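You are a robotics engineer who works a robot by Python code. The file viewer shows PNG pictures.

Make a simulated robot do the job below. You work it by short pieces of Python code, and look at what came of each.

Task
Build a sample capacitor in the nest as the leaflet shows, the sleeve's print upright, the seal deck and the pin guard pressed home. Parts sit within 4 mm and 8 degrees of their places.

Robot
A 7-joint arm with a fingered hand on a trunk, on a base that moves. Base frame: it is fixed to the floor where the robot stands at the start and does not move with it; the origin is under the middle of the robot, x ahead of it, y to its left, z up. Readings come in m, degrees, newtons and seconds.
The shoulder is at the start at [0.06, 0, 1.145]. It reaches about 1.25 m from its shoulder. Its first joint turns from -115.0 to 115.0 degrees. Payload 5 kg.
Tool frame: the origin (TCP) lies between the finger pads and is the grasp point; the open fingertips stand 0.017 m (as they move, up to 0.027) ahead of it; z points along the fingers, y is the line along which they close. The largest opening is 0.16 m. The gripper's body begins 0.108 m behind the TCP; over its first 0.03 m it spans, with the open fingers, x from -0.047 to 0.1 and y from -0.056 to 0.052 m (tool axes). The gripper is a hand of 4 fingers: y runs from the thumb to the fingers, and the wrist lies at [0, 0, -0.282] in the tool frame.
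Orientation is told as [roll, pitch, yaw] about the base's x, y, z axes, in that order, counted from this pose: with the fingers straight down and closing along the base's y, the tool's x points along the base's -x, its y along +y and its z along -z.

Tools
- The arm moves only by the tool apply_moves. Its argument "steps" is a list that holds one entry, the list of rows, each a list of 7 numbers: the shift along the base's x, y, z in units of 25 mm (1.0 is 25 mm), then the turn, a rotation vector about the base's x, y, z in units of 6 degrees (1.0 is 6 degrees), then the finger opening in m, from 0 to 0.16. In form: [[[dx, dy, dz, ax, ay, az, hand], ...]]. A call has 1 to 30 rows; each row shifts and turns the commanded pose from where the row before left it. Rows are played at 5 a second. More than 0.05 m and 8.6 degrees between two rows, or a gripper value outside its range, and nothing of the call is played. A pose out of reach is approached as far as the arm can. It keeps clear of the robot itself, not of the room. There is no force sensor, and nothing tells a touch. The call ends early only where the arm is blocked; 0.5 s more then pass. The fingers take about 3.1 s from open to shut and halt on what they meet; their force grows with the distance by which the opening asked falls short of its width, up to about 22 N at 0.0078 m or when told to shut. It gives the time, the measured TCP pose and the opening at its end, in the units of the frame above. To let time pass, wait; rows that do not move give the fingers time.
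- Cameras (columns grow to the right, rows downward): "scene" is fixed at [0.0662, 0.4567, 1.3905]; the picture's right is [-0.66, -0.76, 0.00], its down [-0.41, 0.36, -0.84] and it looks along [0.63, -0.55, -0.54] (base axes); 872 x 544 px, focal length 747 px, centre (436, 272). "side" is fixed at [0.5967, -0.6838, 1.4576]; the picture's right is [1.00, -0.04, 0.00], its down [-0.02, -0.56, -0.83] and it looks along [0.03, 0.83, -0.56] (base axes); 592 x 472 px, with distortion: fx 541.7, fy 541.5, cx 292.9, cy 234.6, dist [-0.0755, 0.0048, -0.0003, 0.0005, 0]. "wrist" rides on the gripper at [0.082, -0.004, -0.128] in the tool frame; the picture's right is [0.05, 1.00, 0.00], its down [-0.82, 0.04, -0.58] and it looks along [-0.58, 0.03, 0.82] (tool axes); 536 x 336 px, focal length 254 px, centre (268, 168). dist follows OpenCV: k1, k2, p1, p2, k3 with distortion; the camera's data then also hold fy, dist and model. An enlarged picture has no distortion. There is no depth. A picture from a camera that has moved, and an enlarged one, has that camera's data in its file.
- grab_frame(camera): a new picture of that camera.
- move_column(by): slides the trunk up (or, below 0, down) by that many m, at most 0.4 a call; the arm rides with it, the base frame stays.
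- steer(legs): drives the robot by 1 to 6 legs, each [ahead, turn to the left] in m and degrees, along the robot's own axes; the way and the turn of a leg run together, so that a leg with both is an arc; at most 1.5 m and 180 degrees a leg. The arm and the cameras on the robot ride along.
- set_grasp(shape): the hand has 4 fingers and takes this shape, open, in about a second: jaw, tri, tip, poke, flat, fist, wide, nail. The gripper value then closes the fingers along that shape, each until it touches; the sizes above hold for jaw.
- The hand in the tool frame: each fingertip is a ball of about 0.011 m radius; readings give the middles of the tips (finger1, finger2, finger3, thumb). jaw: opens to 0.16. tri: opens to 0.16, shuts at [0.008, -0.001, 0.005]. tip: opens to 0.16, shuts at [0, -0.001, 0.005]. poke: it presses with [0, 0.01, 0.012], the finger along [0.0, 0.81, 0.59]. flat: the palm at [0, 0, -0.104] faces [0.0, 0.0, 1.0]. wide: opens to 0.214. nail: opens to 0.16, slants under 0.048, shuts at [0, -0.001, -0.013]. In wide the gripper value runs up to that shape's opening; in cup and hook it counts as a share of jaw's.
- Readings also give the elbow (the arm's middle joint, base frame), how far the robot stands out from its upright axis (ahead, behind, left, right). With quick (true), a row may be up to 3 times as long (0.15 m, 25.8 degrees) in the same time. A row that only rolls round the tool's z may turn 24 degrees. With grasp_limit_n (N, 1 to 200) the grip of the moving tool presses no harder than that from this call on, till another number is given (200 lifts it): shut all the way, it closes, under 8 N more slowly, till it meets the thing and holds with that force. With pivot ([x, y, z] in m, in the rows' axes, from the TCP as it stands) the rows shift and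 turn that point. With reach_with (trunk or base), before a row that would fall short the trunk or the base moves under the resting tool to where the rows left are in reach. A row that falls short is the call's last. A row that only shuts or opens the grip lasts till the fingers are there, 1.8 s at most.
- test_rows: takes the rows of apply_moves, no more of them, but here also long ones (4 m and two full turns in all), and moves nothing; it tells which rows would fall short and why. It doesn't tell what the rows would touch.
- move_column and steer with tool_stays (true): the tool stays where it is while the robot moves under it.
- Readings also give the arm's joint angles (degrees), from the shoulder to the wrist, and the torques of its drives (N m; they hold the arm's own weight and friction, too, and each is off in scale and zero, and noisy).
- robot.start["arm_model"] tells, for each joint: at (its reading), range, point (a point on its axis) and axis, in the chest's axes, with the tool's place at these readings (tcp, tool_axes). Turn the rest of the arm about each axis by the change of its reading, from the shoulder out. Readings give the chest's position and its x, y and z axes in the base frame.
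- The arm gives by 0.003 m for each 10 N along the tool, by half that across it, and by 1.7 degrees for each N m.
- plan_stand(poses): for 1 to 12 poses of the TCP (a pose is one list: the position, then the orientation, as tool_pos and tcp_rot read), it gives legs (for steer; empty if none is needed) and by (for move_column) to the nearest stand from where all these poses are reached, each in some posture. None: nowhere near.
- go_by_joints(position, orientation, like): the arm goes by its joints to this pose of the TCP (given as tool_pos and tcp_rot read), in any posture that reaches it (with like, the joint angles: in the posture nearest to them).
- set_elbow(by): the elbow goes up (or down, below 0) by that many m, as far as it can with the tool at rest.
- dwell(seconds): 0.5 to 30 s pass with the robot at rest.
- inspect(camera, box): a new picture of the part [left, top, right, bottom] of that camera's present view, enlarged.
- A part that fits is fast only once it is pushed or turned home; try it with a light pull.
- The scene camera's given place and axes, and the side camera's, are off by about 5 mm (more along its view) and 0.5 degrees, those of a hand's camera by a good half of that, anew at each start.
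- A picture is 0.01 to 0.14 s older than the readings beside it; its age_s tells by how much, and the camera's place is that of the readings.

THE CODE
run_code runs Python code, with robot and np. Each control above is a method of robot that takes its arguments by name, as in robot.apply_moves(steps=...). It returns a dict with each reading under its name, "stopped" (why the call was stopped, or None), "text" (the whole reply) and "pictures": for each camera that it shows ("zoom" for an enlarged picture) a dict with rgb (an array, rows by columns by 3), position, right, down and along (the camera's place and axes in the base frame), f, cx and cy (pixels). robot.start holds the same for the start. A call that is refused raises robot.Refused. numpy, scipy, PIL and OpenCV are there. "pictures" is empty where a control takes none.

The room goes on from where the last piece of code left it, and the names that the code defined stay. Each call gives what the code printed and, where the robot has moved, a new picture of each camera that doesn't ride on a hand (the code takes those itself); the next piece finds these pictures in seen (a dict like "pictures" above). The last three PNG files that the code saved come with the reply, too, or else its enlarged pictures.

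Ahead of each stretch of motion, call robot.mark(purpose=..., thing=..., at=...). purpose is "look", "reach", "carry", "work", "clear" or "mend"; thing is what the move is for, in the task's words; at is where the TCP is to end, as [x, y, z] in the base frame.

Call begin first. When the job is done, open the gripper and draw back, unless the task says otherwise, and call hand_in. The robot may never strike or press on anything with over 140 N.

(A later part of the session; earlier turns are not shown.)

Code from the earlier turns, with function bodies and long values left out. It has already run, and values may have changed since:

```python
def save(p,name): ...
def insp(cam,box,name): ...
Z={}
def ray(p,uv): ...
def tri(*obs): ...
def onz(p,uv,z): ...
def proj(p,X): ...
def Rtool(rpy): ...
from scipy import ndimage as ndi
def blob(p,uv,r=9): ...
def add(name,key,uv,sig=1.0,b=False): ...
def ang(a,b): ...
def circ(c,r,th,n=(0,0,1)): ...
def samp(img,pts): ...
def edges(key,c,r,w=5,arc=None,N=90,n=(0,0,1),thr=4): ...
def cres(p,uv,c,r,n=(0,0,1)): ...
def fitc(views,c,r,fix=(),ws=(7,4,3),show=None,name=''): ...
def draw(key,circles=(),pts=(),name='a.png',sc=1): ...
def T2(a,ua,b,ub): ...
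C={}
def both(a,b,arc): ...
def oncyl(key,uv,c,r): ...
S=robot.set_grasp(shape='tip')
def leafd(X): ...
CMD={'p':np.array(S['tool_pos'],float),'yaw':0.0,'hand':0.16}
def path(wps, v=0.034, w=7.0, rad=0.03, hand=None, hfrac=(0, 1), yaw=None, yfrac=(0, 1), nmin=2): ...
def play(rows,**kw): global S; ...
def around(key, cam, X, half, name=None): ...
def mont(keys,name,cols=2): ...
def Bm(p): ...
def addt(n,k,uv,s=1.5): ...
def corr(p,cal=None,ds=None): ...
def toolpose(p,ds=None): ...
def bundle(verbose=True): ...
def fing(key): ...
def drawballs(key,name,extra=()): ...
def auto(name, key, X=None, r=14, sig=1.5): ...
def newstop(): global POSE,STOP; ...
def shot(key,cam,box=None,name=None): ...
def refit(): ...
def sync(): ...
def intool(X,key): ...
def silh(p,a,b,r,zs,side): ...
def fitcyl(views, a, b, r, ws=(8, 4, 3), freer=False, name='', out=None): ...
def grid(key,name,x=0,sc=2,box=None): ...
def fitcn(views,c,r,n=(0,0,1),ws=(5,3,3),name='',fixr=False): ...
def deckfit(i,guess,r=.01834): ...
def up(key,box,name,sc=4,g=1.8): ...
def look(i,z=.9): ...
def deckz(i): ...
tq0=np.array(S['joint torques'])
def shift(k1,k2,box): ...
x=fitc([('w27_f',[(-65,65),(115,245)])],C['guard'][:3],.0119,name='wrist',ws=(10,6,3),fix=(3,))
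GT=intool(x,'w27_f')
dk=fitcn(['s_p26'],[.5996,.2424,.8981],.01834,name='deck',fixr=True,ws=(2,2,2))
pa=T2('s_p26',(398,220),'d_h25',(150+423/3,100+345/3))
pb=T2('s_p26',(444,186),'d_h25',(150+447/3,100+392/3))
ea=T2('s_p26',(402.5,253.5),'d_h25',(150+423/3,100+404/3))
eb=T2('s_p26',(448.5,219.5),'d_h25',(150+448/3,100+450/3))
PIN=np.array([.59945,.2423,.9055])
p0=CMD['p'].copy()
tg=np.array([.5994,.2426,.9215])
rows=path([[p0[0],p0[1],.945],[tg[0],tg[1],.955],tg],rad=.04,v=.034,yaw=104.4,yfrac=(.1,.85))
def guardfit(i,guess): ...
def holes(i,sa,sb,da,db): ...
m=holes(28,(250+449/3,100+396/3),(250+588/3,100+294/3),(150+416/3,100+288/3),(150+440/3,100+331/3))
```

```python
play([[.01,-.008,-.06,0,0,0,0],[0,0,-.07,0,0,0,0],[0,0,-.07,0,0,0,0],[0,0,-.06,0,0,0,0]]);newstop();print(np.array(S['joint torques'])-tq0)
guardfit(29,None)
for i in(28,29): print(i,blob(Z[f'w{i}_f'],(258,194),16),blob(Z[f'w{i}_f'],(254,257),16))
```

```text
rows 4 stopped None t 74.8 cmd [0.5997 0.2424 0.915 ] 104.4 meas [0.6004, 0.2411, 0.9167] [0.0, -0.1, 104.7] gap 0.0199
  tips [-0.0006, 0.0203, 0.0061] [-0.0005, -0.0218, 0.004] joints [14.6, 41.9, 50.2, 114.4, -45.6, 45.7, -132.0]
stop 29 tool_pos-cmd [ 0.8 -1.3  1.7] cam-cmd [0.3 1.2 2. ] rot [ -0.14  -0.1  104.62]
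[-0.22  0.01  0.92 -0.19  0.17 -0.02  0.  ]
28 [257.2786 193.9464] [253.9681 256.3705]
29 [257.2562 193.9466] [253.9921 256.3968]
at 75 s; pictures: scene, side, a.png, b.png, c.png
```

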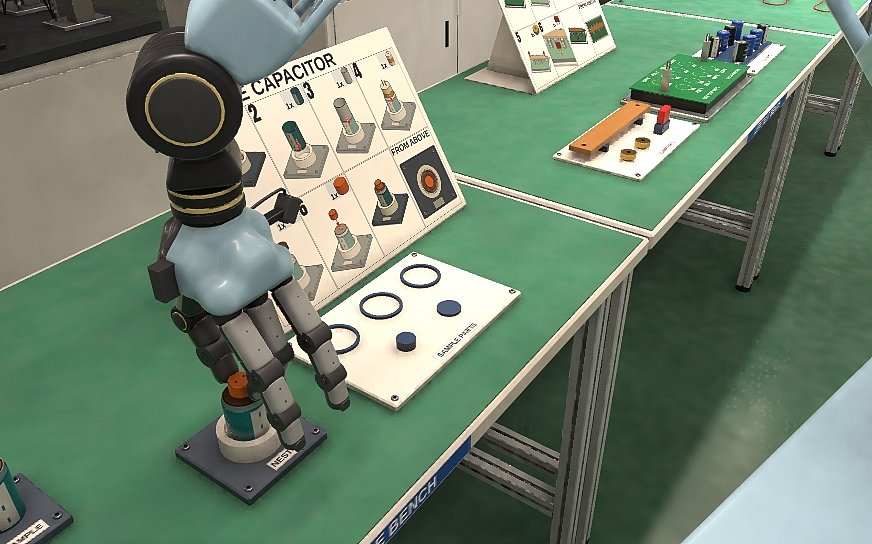

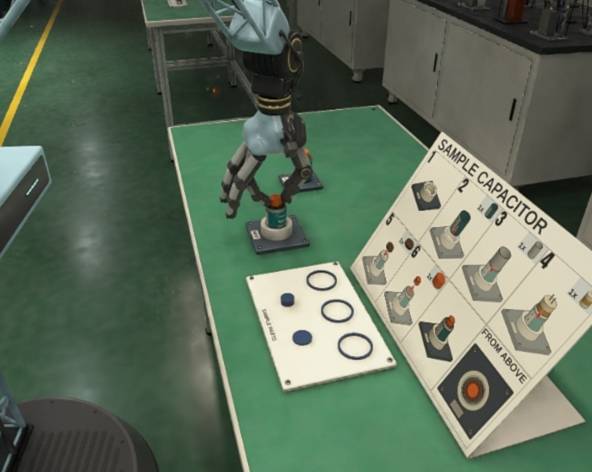

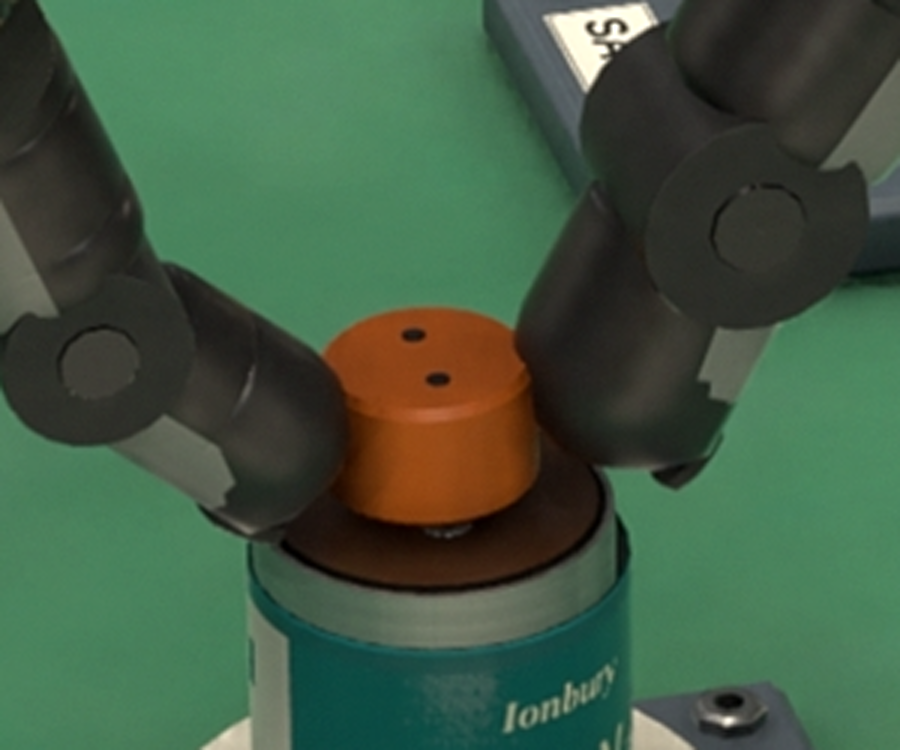

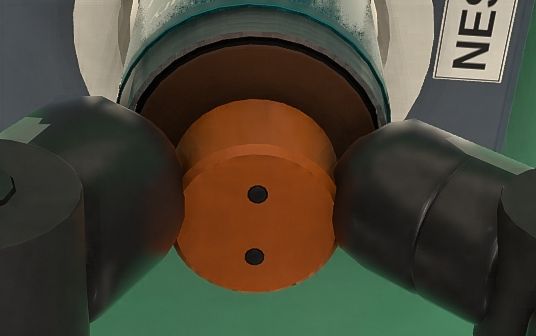

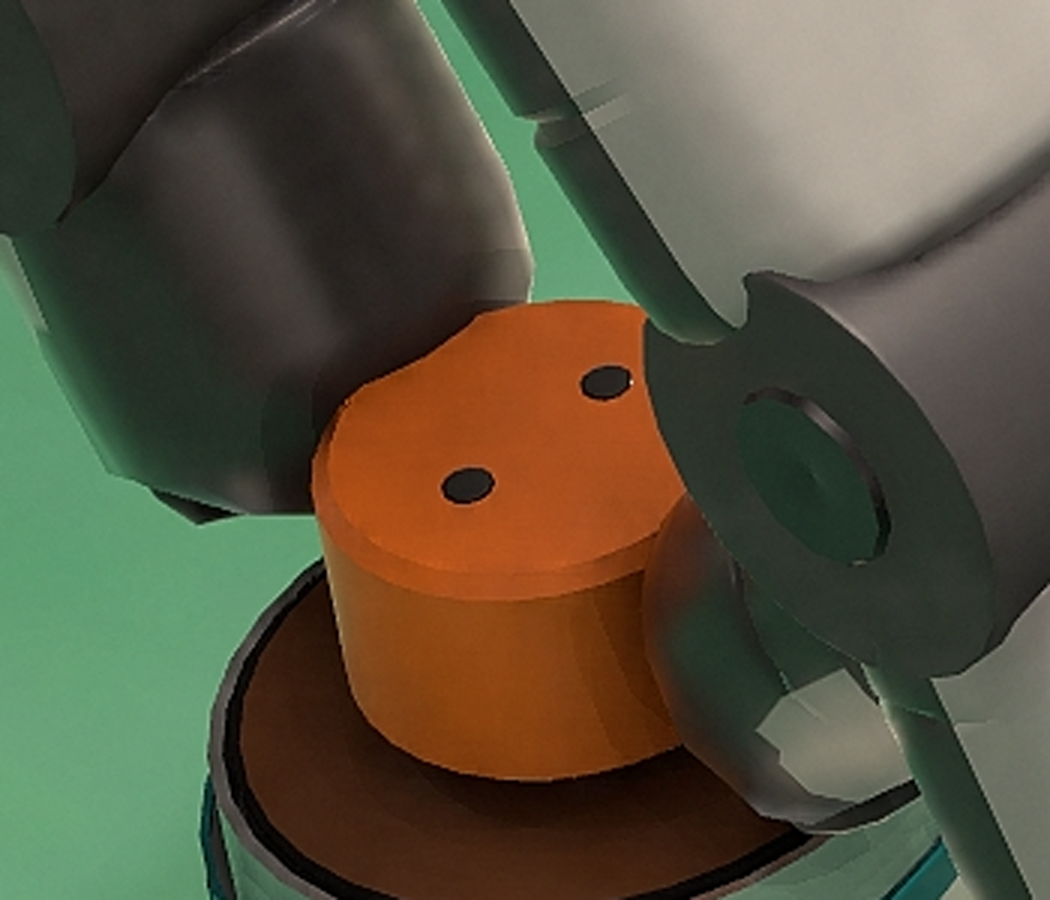

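```python
m=holes(29,(250+468/3,100+485/3),(250+606/3,100+383/3),(150+413/3,100+335/3),(150+438/3,100+379/3))
play([[0,0,0,0,0,0,.030]]);newstop();guardfit(30,None)
def ghole(i,m):
    s,d=corr(Z[f's_h{i}']),corr(Z[f'd_h{i}']);e=np.array([np.cos(np.radians(104.6)),np.sin(np.radians(104.6)),0])*.005;out=[]
    for sg in(1,-1):
        uv=[]
        for p in(s,d):
            u=proj(p,m+sg*e);g=ndi.gaussian_filter(p['rgb'][...,0].astype(float),2);x0,y0=int(u[0])-9,int(u[1])-12
            w=g[y0:y0+25,x0:x0+19];j,ii=np.unravel_index(w.argmin(),w.shape);uv.append((ii+x0,j+y0))
        out.append(uv)
    return holes(i,out[0][0],out[1][0],out[0][1],out[1][1])
m=ghole(30,m-[0,0,.001])
```

```text
holes [597.3469 247.4445 916.2899] [599.9431 237.8198 916.3428] err 0.2582482662678347 0.1904421745882702 mid [598.645  242.6321 916.3163] dir 105.09600293670756 mid-pins [-0.805   0.3321 10.8163]
rows 1 stopped None t 76.3 cmd [0.5997 0.2424 0.915 ] 104.4 meas [0.6003, 0.241, 0.9169] [0.0, -0.1, 104.7] gap 0.0288
  tips [-0.0003, 0.0248, 0.0065] [0.0003, -0.0277, 0.0044] joints [14.6, 41.9, 50.2, 114.4, -45.6, 45.7, -132.0]
stop 30 tool_pos-cmd [ 0.6 -1.4  1.9] cam-cmd [0.3 1.1 2.2] rot [ -0.17  -0.1  104.62]
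holes [598.5623 248.5801 917.1027] [600.0171 237.606  914.6058] err 2.646488528965003 0.19099711553924603 mid [599.2897 243.093  915.8543] dir 97.55133087719364 mid-pins [-0.1603  0.793  10.3543]
at 76 s; pictures: scene, side, a.png, b.png, c.png
```

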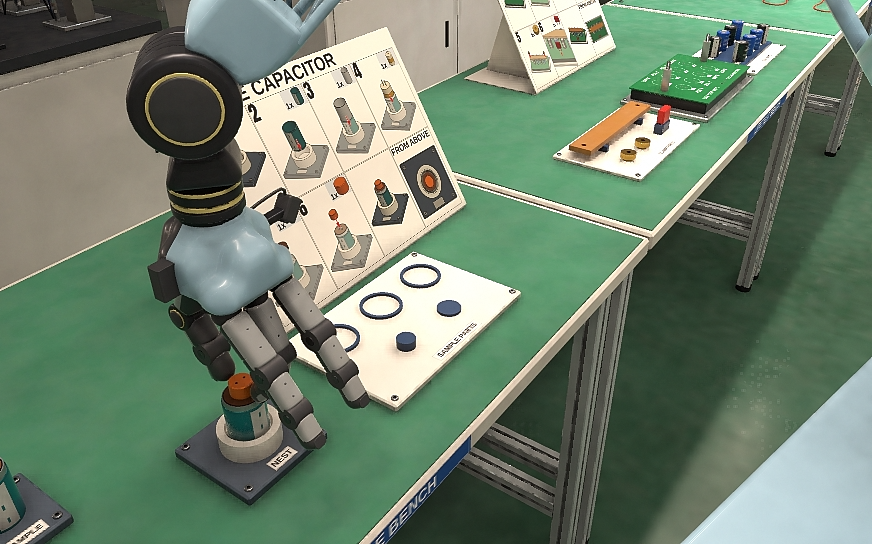

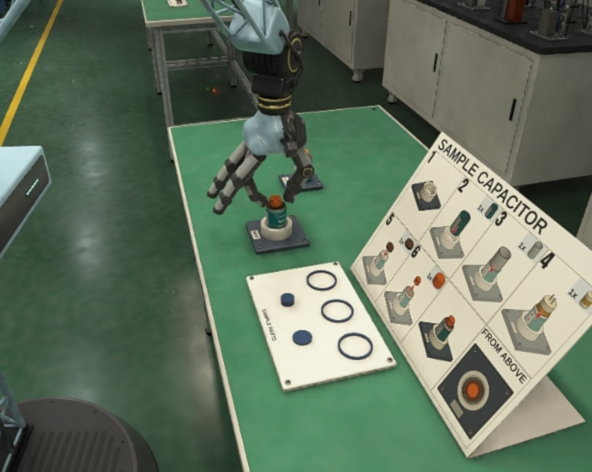

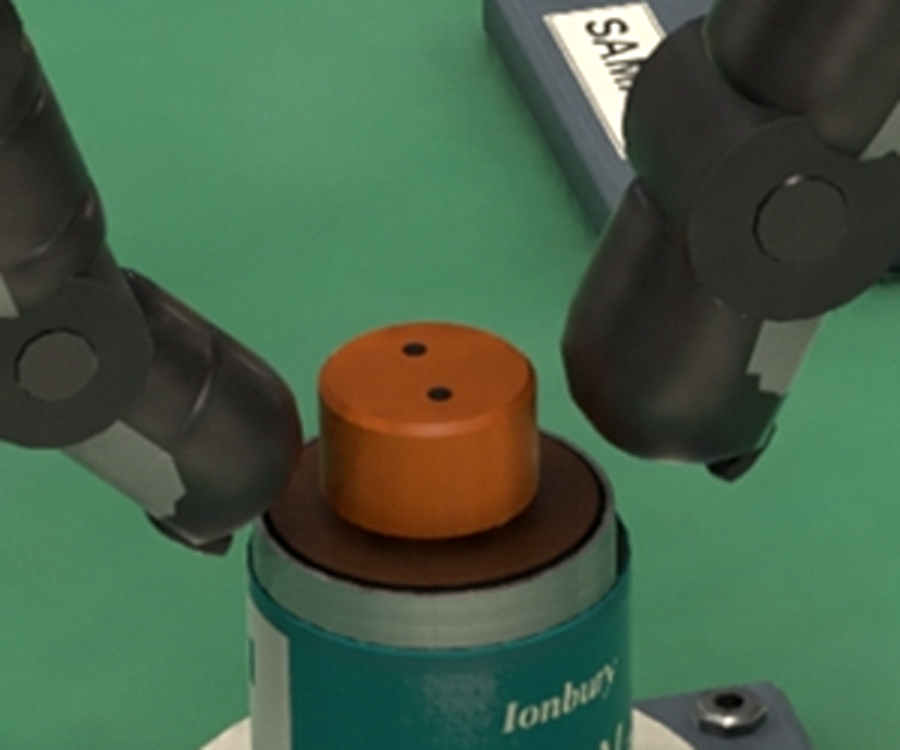

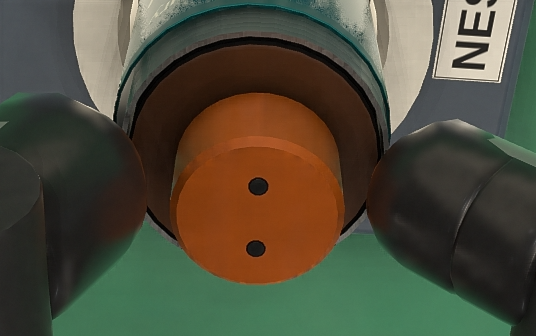

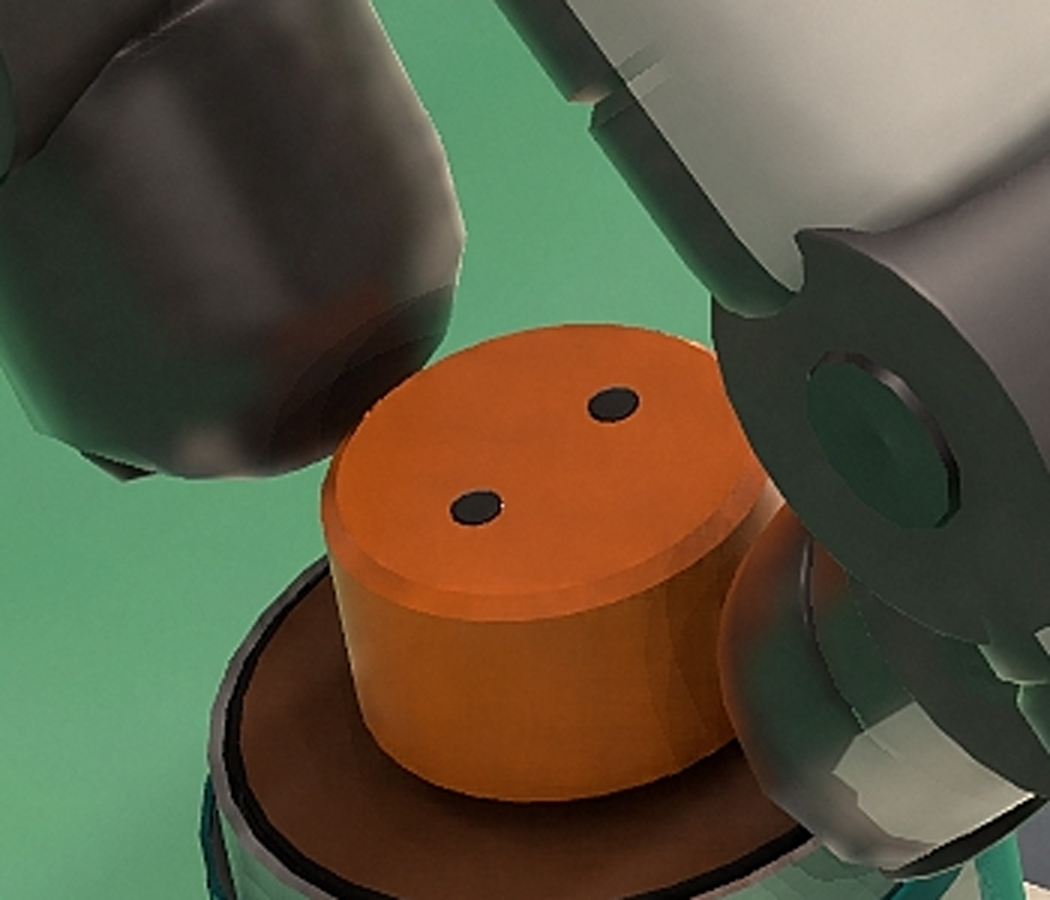

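```python
m30=holes(30,(250+476/3,100+508/3),(250+613/3,100+404/3),(150+414/3,100+349/3),(150+439/3,100+394/3))
robot.mark(purpose='work',thing='pin guard',at=[.610,.245,.930])
h=.004
play([[0,0,.2,0,0,0,.030],[0,0,.32,0,0,0,.030],[.06,.016,.2,0,0,0,.025],[.16,.044,.06,0,0,0,.017],[.16,.044,0,0,0,0,.009],[.088,.024,-.02,0,0,0,h],[0,0,-.06,0,0,0,h]],grasp_limit_n=200);newstop()
guardfit(31,None)
```

```text
holes [597.4127 247.2296 914.5658] [600.0171 237.606  914.6058] err 0.21256861900669233 0.19099711553924603 mid [598.7149 242.4178 914.5858] dir 105.14258360558891 mid-pins [-0.7351  0.1178  9.0858]
rows 7 stopped None t 78.2 cmd [0.6114 0.2456 0.9325] 104.4 meas [0.6114, 0.2435, 0.9336] [0.0, -0.1, 104.7] gap 0.0052
  tips [-0.0001, 0.0083, 0.0055] [0.0003, -0.0146, 0.0029] joints [15.3, 41.5, 51.4, 112.4, -44.0, 48.0, -133.8]
stop 31 tool_pos-cmd [ 0.  -2.1  1.1] cam-cmd [-1.3 -0.7  1.6] rot [ -0.11  -0.02 104.62]
at 78 s; pictures: scene, side, a.png, b.png, c.png
```

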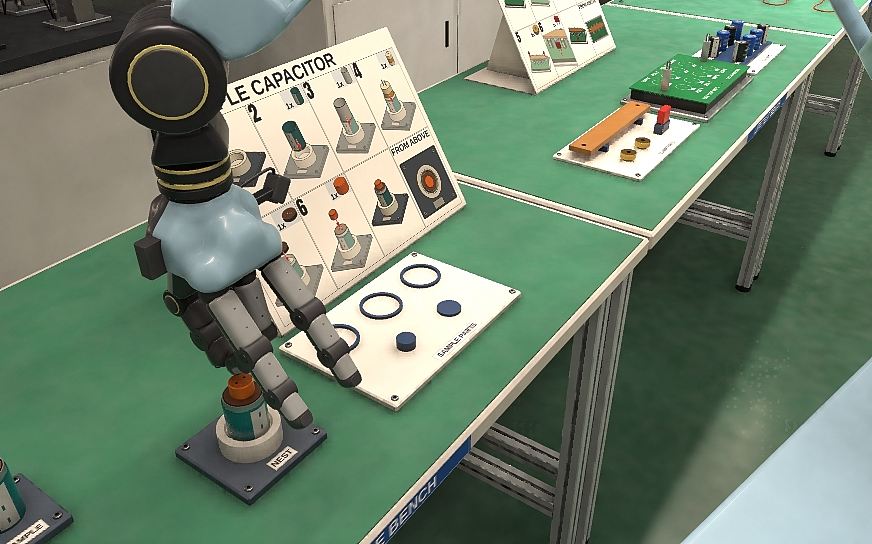

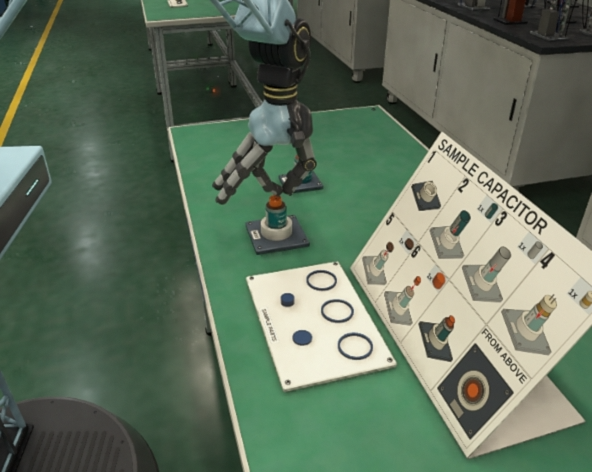

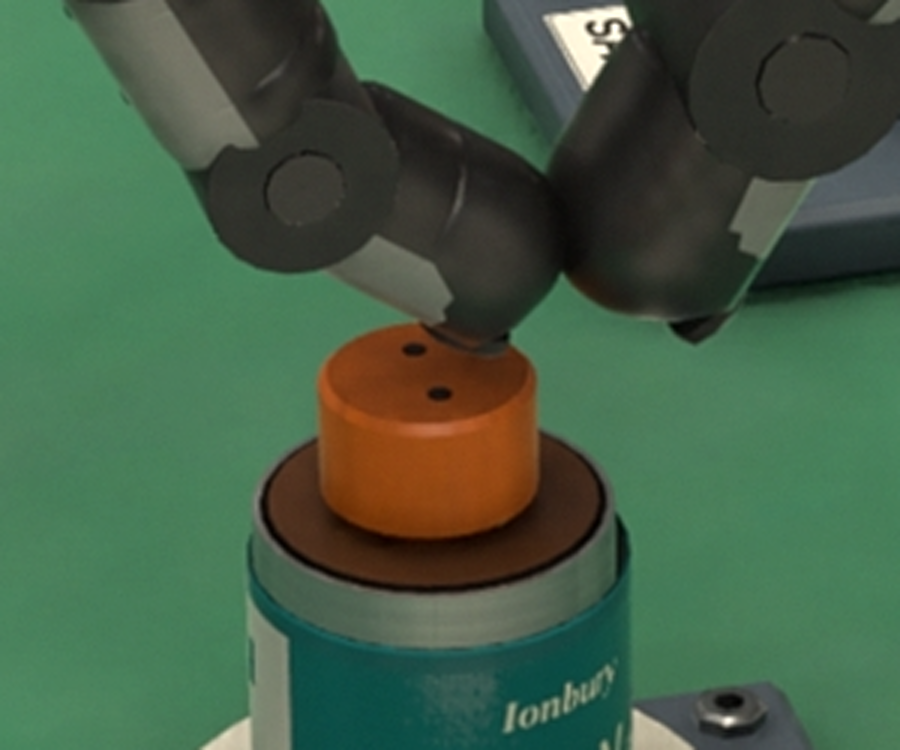

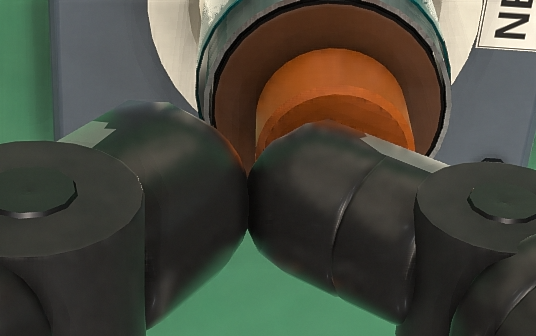

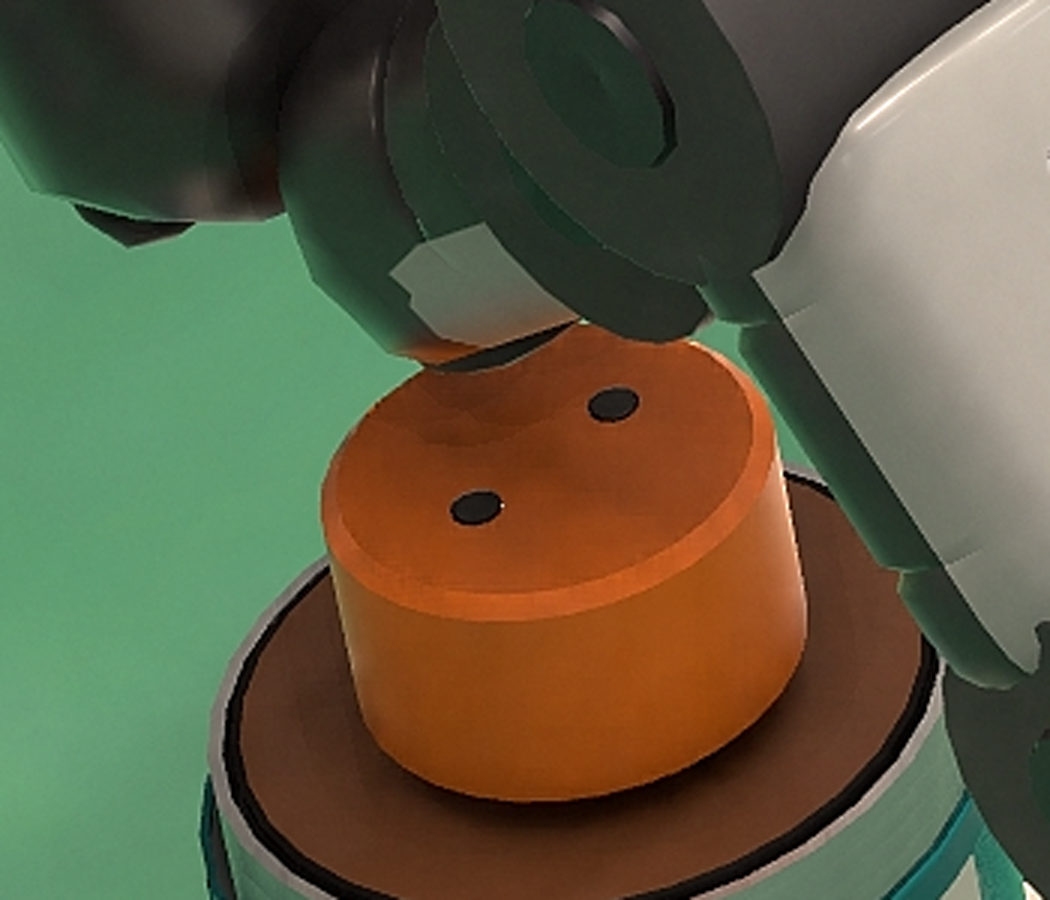

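```python
guardfit('31b',None)
```

```text
at 78 s; pictures: a.png, b.png, c.png
```

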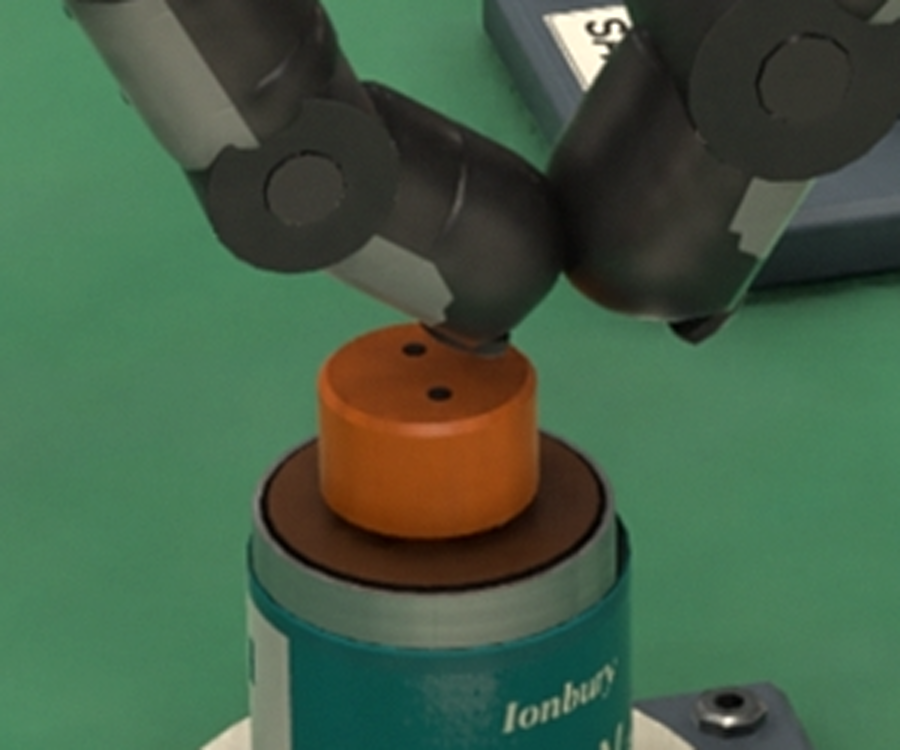

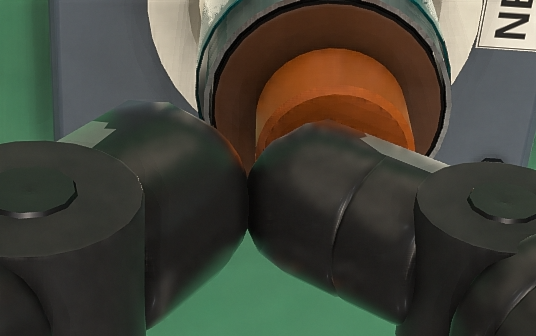

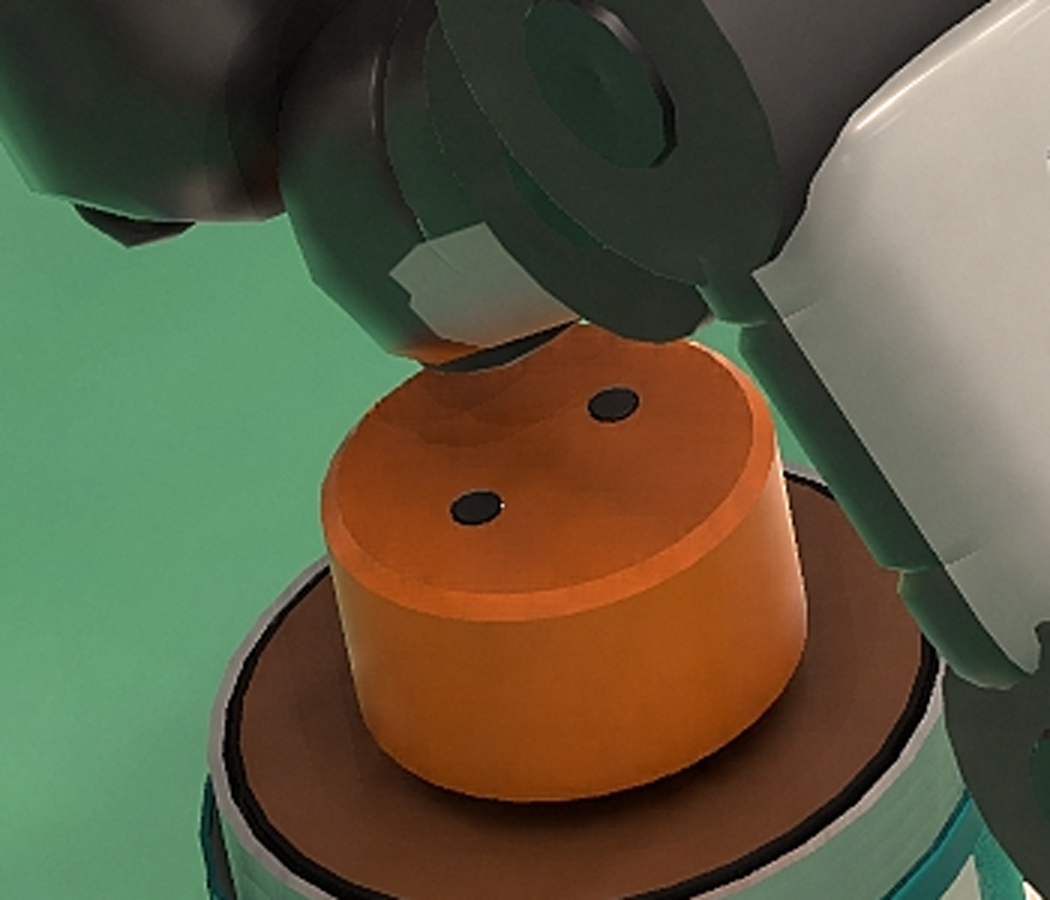

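```python
tq1=np.array(S['joint torques'])
play([[-.11,-.026,-.02,0,0,0,h],[-.065,-.014,-.04,0,0,0,h],[0,0,-.08,0,0,0,h],[0,0,-.09,0,0,0,h],[0,0,-.09,0,0,0,h],[0,0,-.07,0,0,0,h]]);newstop();print(np.array(S['joint torques'])-tq1)
guardfit(32,None)
print('lower edge side',shift('d_h31','d_h32',(268,268,320,284)),'scene',shift('s_h31','s_h32',(372,340,480,372)),'sleeve',shift('s_h31','s_h32',(480,430,560,490)))
```

```text
rows 6 stopped None t 79.9 cmd [0.607  0.2446 0.9227] 104.4 meas [0.6077, 0.2421, 0.9282] [0.0, -0.1, 104.7] gap 0.0043
  tips [0.001, 0.0106, 0.0052] [-0.0003, -0.0146, 0.0039] joints [14.9, 41.7, 50.9, 112.9, -44.5, 47.4, -133.2]
stop 32 tool_pos-cmd [ 0.7 -2.5  5.5] cam-cmd [-0.3 -1.1  4.8] rot [ -0.06   0.03 104.61]
[ 0.46  2.48 -2.17  2.28 -0.31 -0.45 -0.04]
lower edge side (np.float64(5.0), np.float64(1.75), 0.98) scene (np.float64(-8.75), np.float64(3.75), 0.96) sleeve (np.float64(0.0), np.float64(0.0), 0.99)
at 80 s; pictures: scene, side, a.png, b.png, c.png
```

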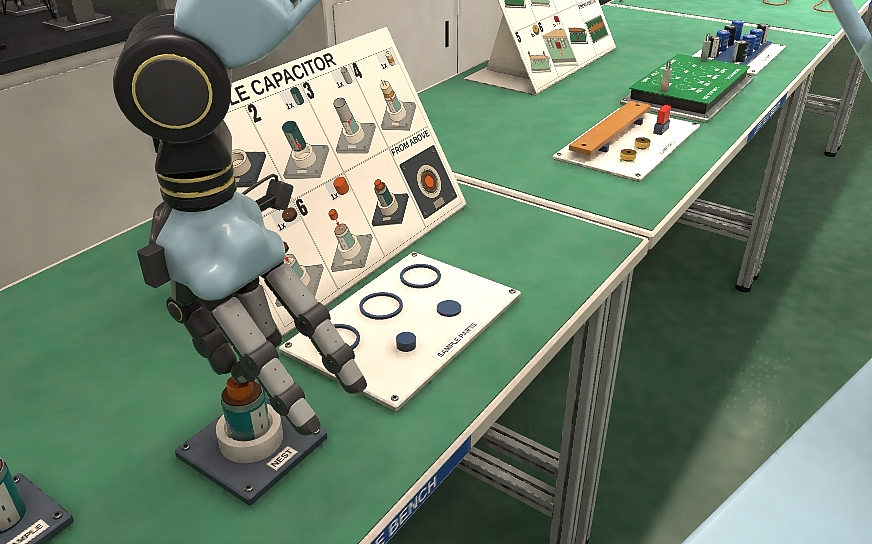

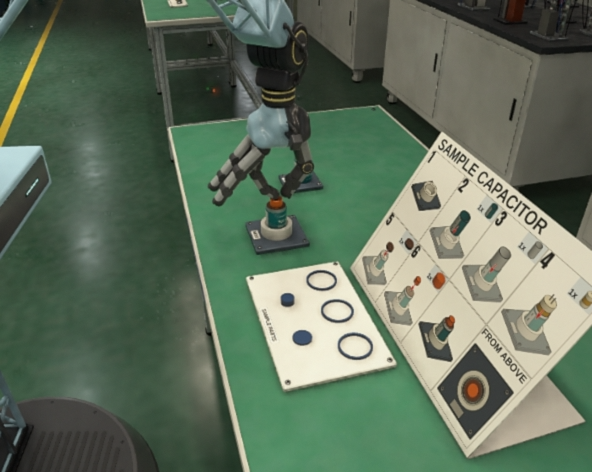

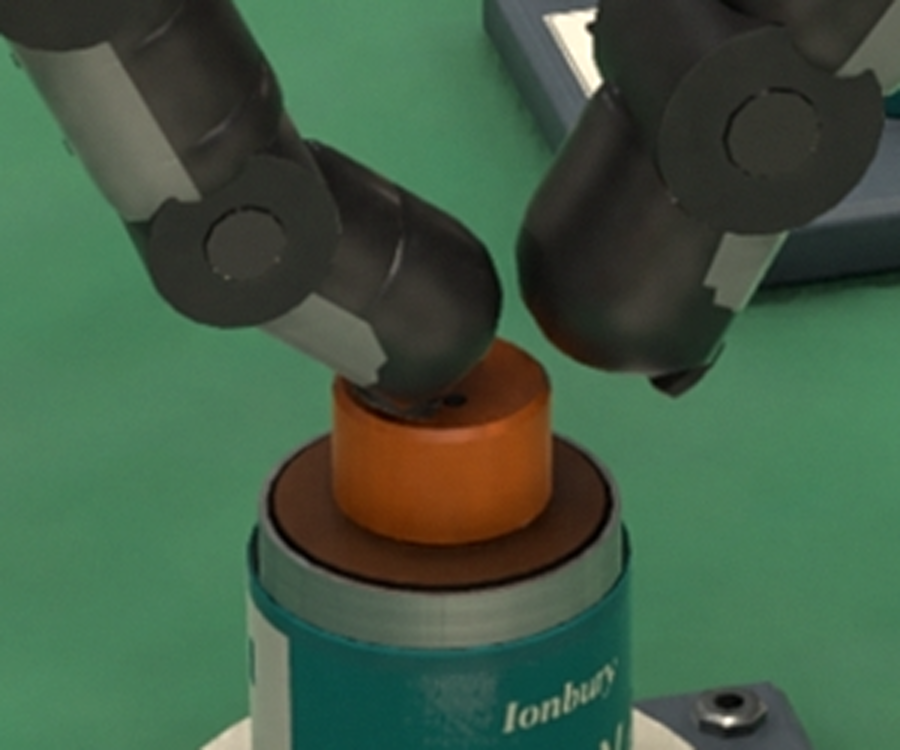

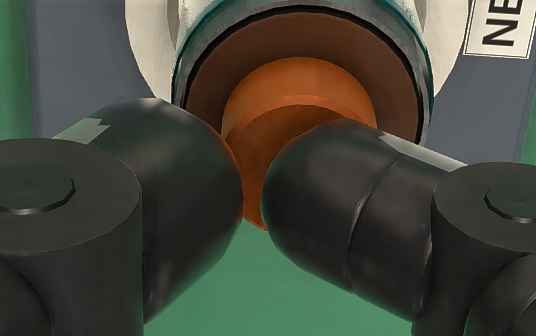

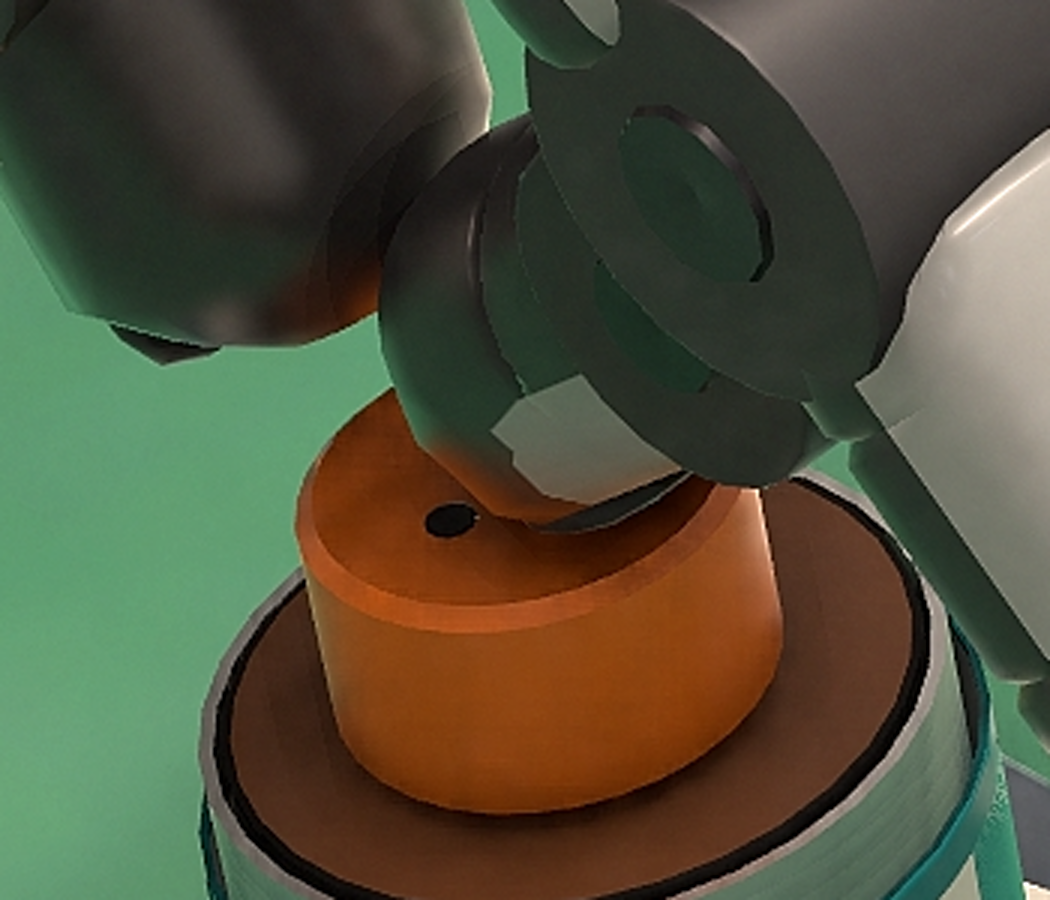

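```python
def gh(i,gz,cx=.6,cy=.243):
    gb=fitc([(f'd_h{i}',[(-75,75)]),(f's_h{i}',[(-85,70)])],[cx,cy,gz-.0138],.0119,name='guard lower rim',ws=(8,4,2),fix=(3,))
    cr=fitc([(f'd_h{i}',[(-80,80)]),(f's_h{i}',[(-100,80)])],[gb[0],gb[1],.898],.0198,name='can rim',ws=(3,2),fix=(3,))
    return gb,cr
gb,cr=gh(30,.9146,.5987,.2424)
gb,cr=gh(32,.9133,.6003,.2433)
print('hole a',T2('s_h32',(250+451/3,100+520/3),'d_h32',(150+430/3,100+356/3)))
print('hole b at z',[onz(corr(Z['d_h32']),(150.5+455/3,100.5+401/3),z) for z in(.913,.9135)])
draw('s_h32',[gb,cr],name='a.png');draw('d_h32',[gb,cr],name='b.png',sc=2)
# sample: guard top over can rim
cs=fitc([('d_samp',[(-120,120)])],T2('d_samp',(305.5,141),'d_samp',(305.5,141)) if False else onz(corr(Z['d_samp']),(306,141.5),.8944),.0198,name='sample rim',fix=(2,),ws=(3,2))
hh=[blob(Z['d_samp'],u,5)+.5 for u in[(301,89),(310,102)]];mid=(hh[0]+hh[1])/2
o,d=ray(corr(Z['d_samp']),mid);tt=(cs[1]-o[1])/d[1];print('sample guard top over rim mm',(o+tt*d-cs[:3])*1000)
```

```text
guard lower rim c [598.97 242.38 900.68] D 23.80 med res 0.27 65
can rim c [598.7  242.05 898.61] D 39.60 med res 0.36 63
guard lower rim c [600.46 243.3  899.36] D 23.80 med res 0.25 75
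can rim c [600.74 243.11 898.08] D 39.60 med res 0.55 68
hole a [0.5992 0.248  0.913 ]
hole b at z [array([0.6017, 0.2382, 0.913 ]), array([0.6017, 0.2374, 0.9135])]
sample rim c [665.62 463.12 894.4 ] D 38.04 med res 0.06 60
sample guard top over rim mm [-0.015  -0.     15.5699]
at 80 s; pictures: a.png, b.png
```

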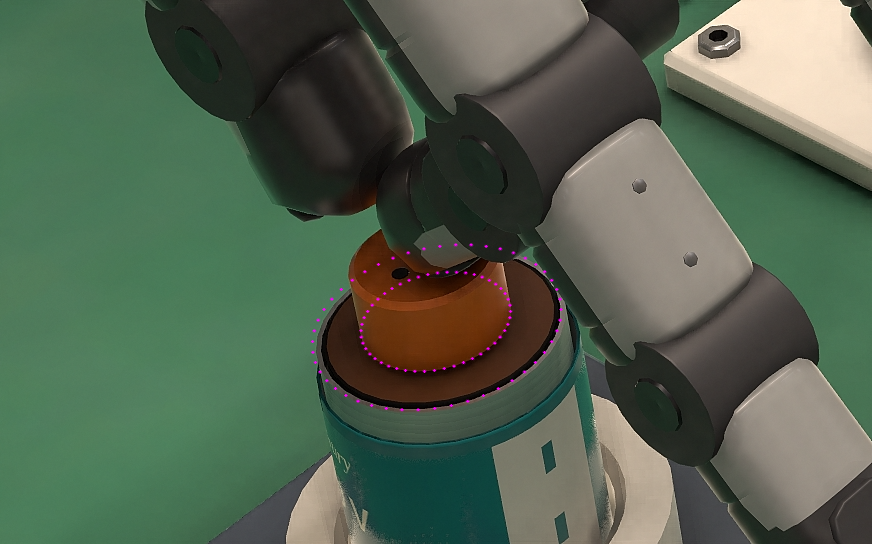

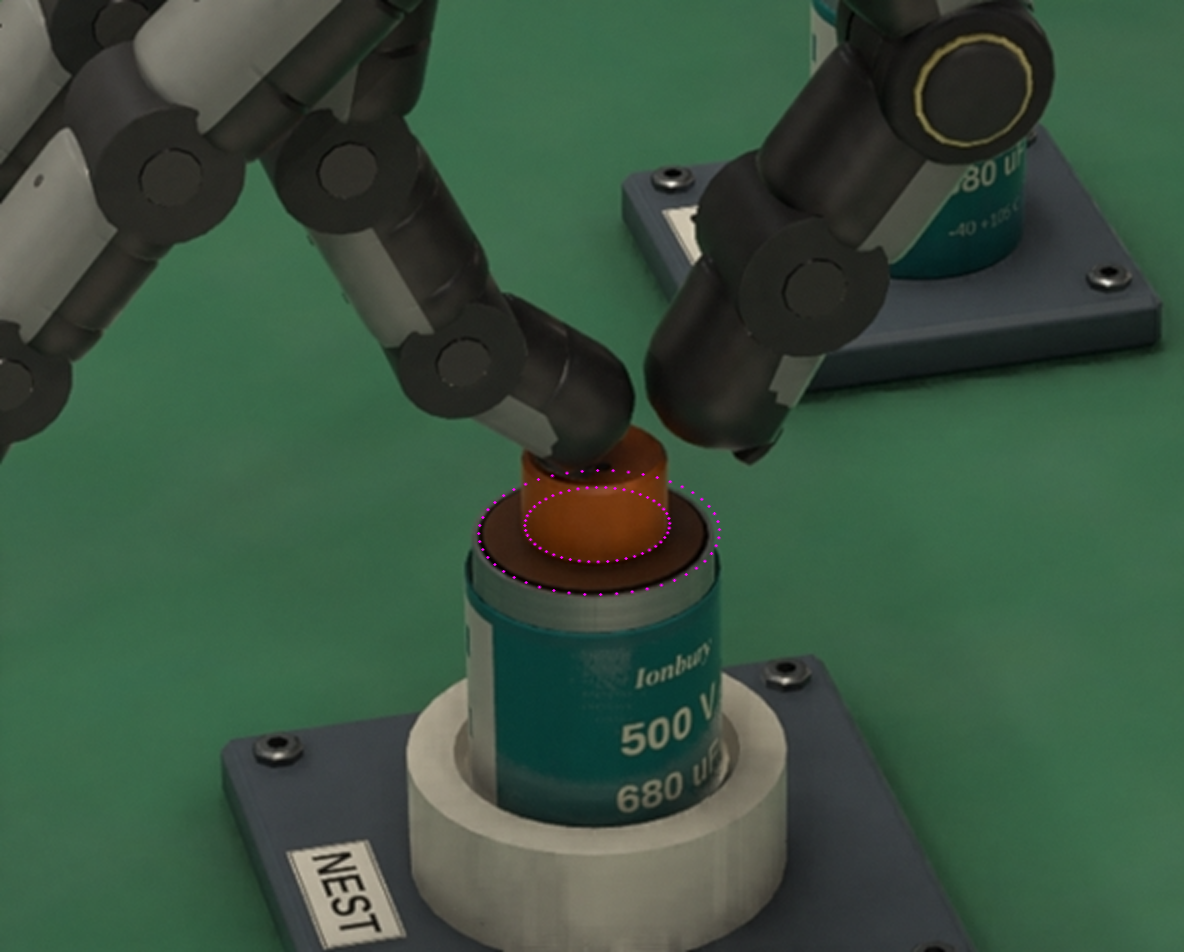

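```python
play([[0,0,-.06,0,0,0,h],[0,0,-.05,0,0,0,h]]);newstop();print(np.array(S['joint torques'])-tq1)
guardfit(33,None)
print('lower edge side',shift('d_h32','d_h33',(272,270,324,286)),'scene',shift('s_h32','s_h33',(365,345,475,376)),'can',shift('s_h32','s_h33',(330,385,480,420)))
gb,cr=gh(33,.9133,.6003,.2433)
```

```text
rows 2 stopped None t 81.0 cmd [0.607  0.2446 0.92  ] 104.4 meas [0.6073, 0.242, 0.9277] [0.0, -0.1, 104.7] gap 0.0044
  tips [0.001, 0.0106, 0.0052] [-0.0003, -0.0146, 0.0039] joints [14.9, 41.8, 50.9, 113.0, -44.5, 47.3, -133.2]
stop 33 tool_pos-cmd [ 0.3 -2.6  7.7] cam-cmd [-0.7 -1.2  7.2] rot [ -0.06   0.   104.62]
[ 0.47  5.28 -4.5   3.9  -0.37 -0.42 -0.12]
lower edge side (np.float64(-0.25), np.float64(0.25), 0.99) scene (np.float64(0.5), np.float64(0.75), 0.99) can (np.float64(0.5), np.float64(0.75), 0.99)
guard lower rim c [600.32 243.3  899.27] D 23.80 med res 0.22 75
can rim c [600.68 243.04 897.95] D 39.60 med res 0.59 70
at 81 s; pictures: scene, side, a.png, b.png, c.png
```

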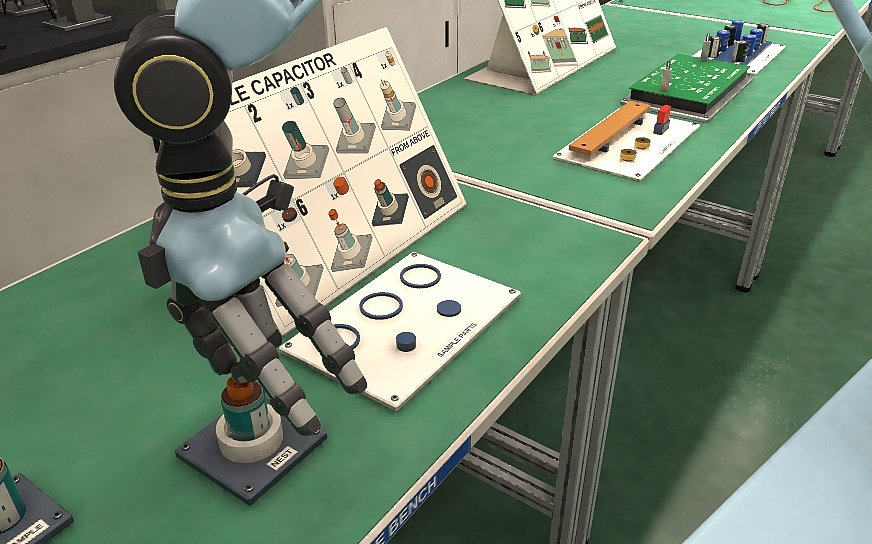

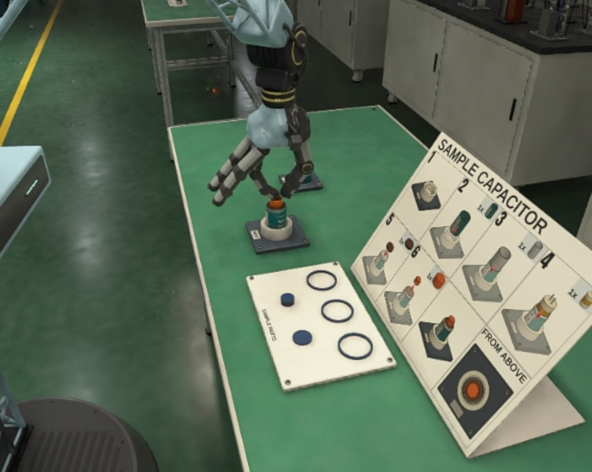

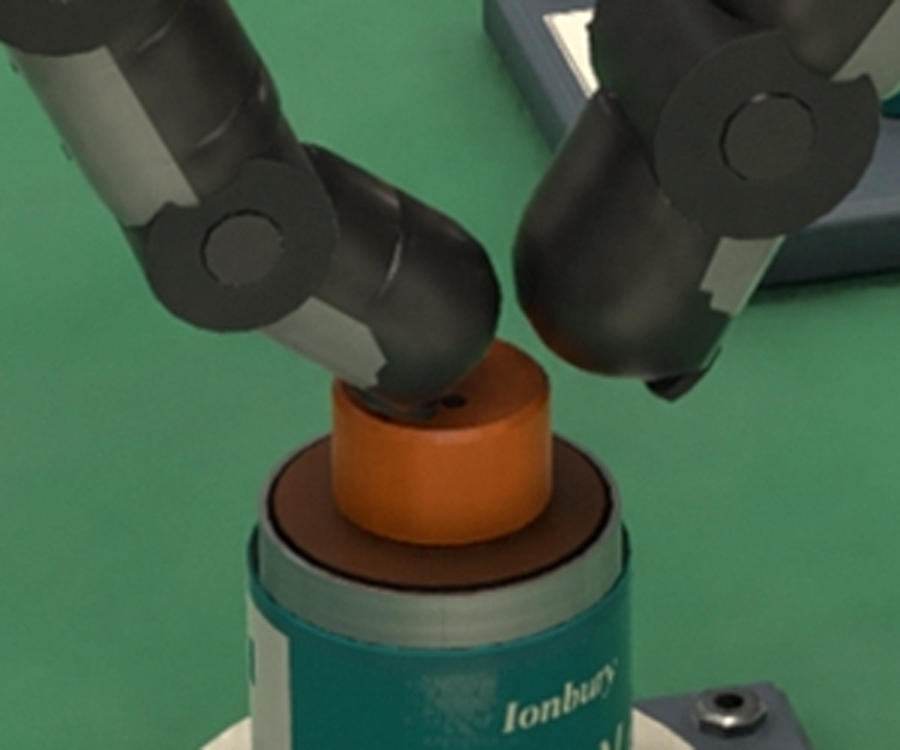

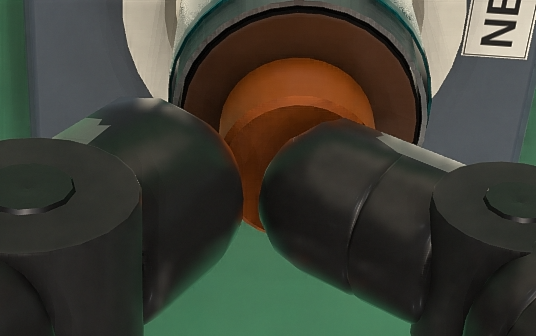

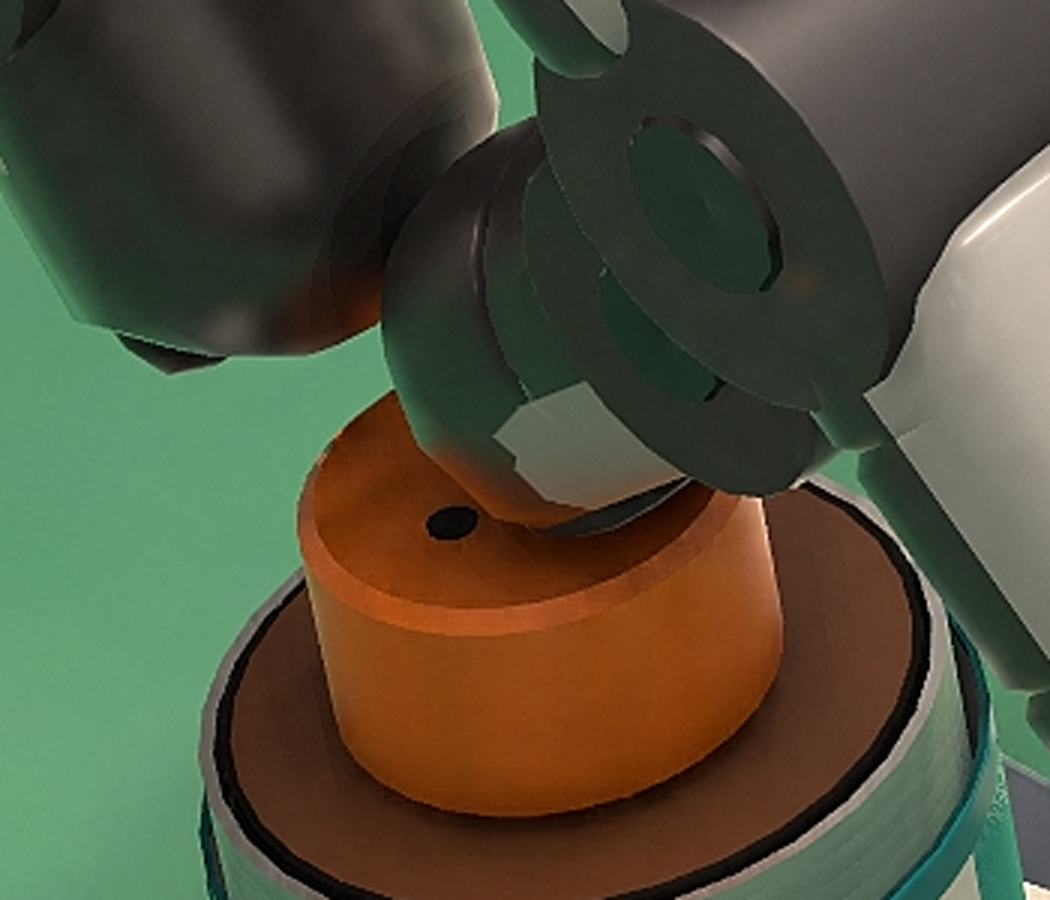

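```python
play([[0,0,.22,0,0,0,h],[0,0,.24,0,0,0,h],[-.03,-.008,.08,0,0,0,.012],[-.09,-.026,0,0,0,0,.022],[-.09,-.026,-.02,0,0,0,.033],[-.022,-.008,-.08,0,0,0,.033],[0,0,-.2,0,0,0,.033],[0,0,-.28,0,0,0,.033],[0,0,-.18,0,0,0,.033]]);newstop()
guardfit(34,None)
m34=holes(34,(250+452/3,100+521/3),(250+590/3,100+418/3),(150+429/3,100+355/3),(150+454/3,100+400/3))
```

```text
rows 9 stopped None t 83.2 cmd [0.6012 0.2429 0.9145] 104.4 meas [0.6013, 0.2413, 0.9175] [0.0, -0.1, 104.7] gap 0.0329
  tips [0.0001, 0.0266, 0.0062] [-0.0009, -0.0289, 0.0042] joints [14.5, 41.9, 50.1, 114.2, -45.4, 45.8, -132.3]
stop 34 tool_pos-cmd [ 0.1 -1.6  3. ] cam-cmd [-0.3 -0.4  2.4] rot [ -0.07  -0.04 104.63]
holes [599.0429 248.0671 913.1173] [601.6507 238.3902 913.0681] err 0.05464636363655433 0.06106067624704724 mid [600.3468 243.2286 913.0927] dir 105.08222199329516 mid-pins [0.8968 0.9286 7.5927]
at 83 s; pictures: scene, side, a.png, b.png, c.png
```

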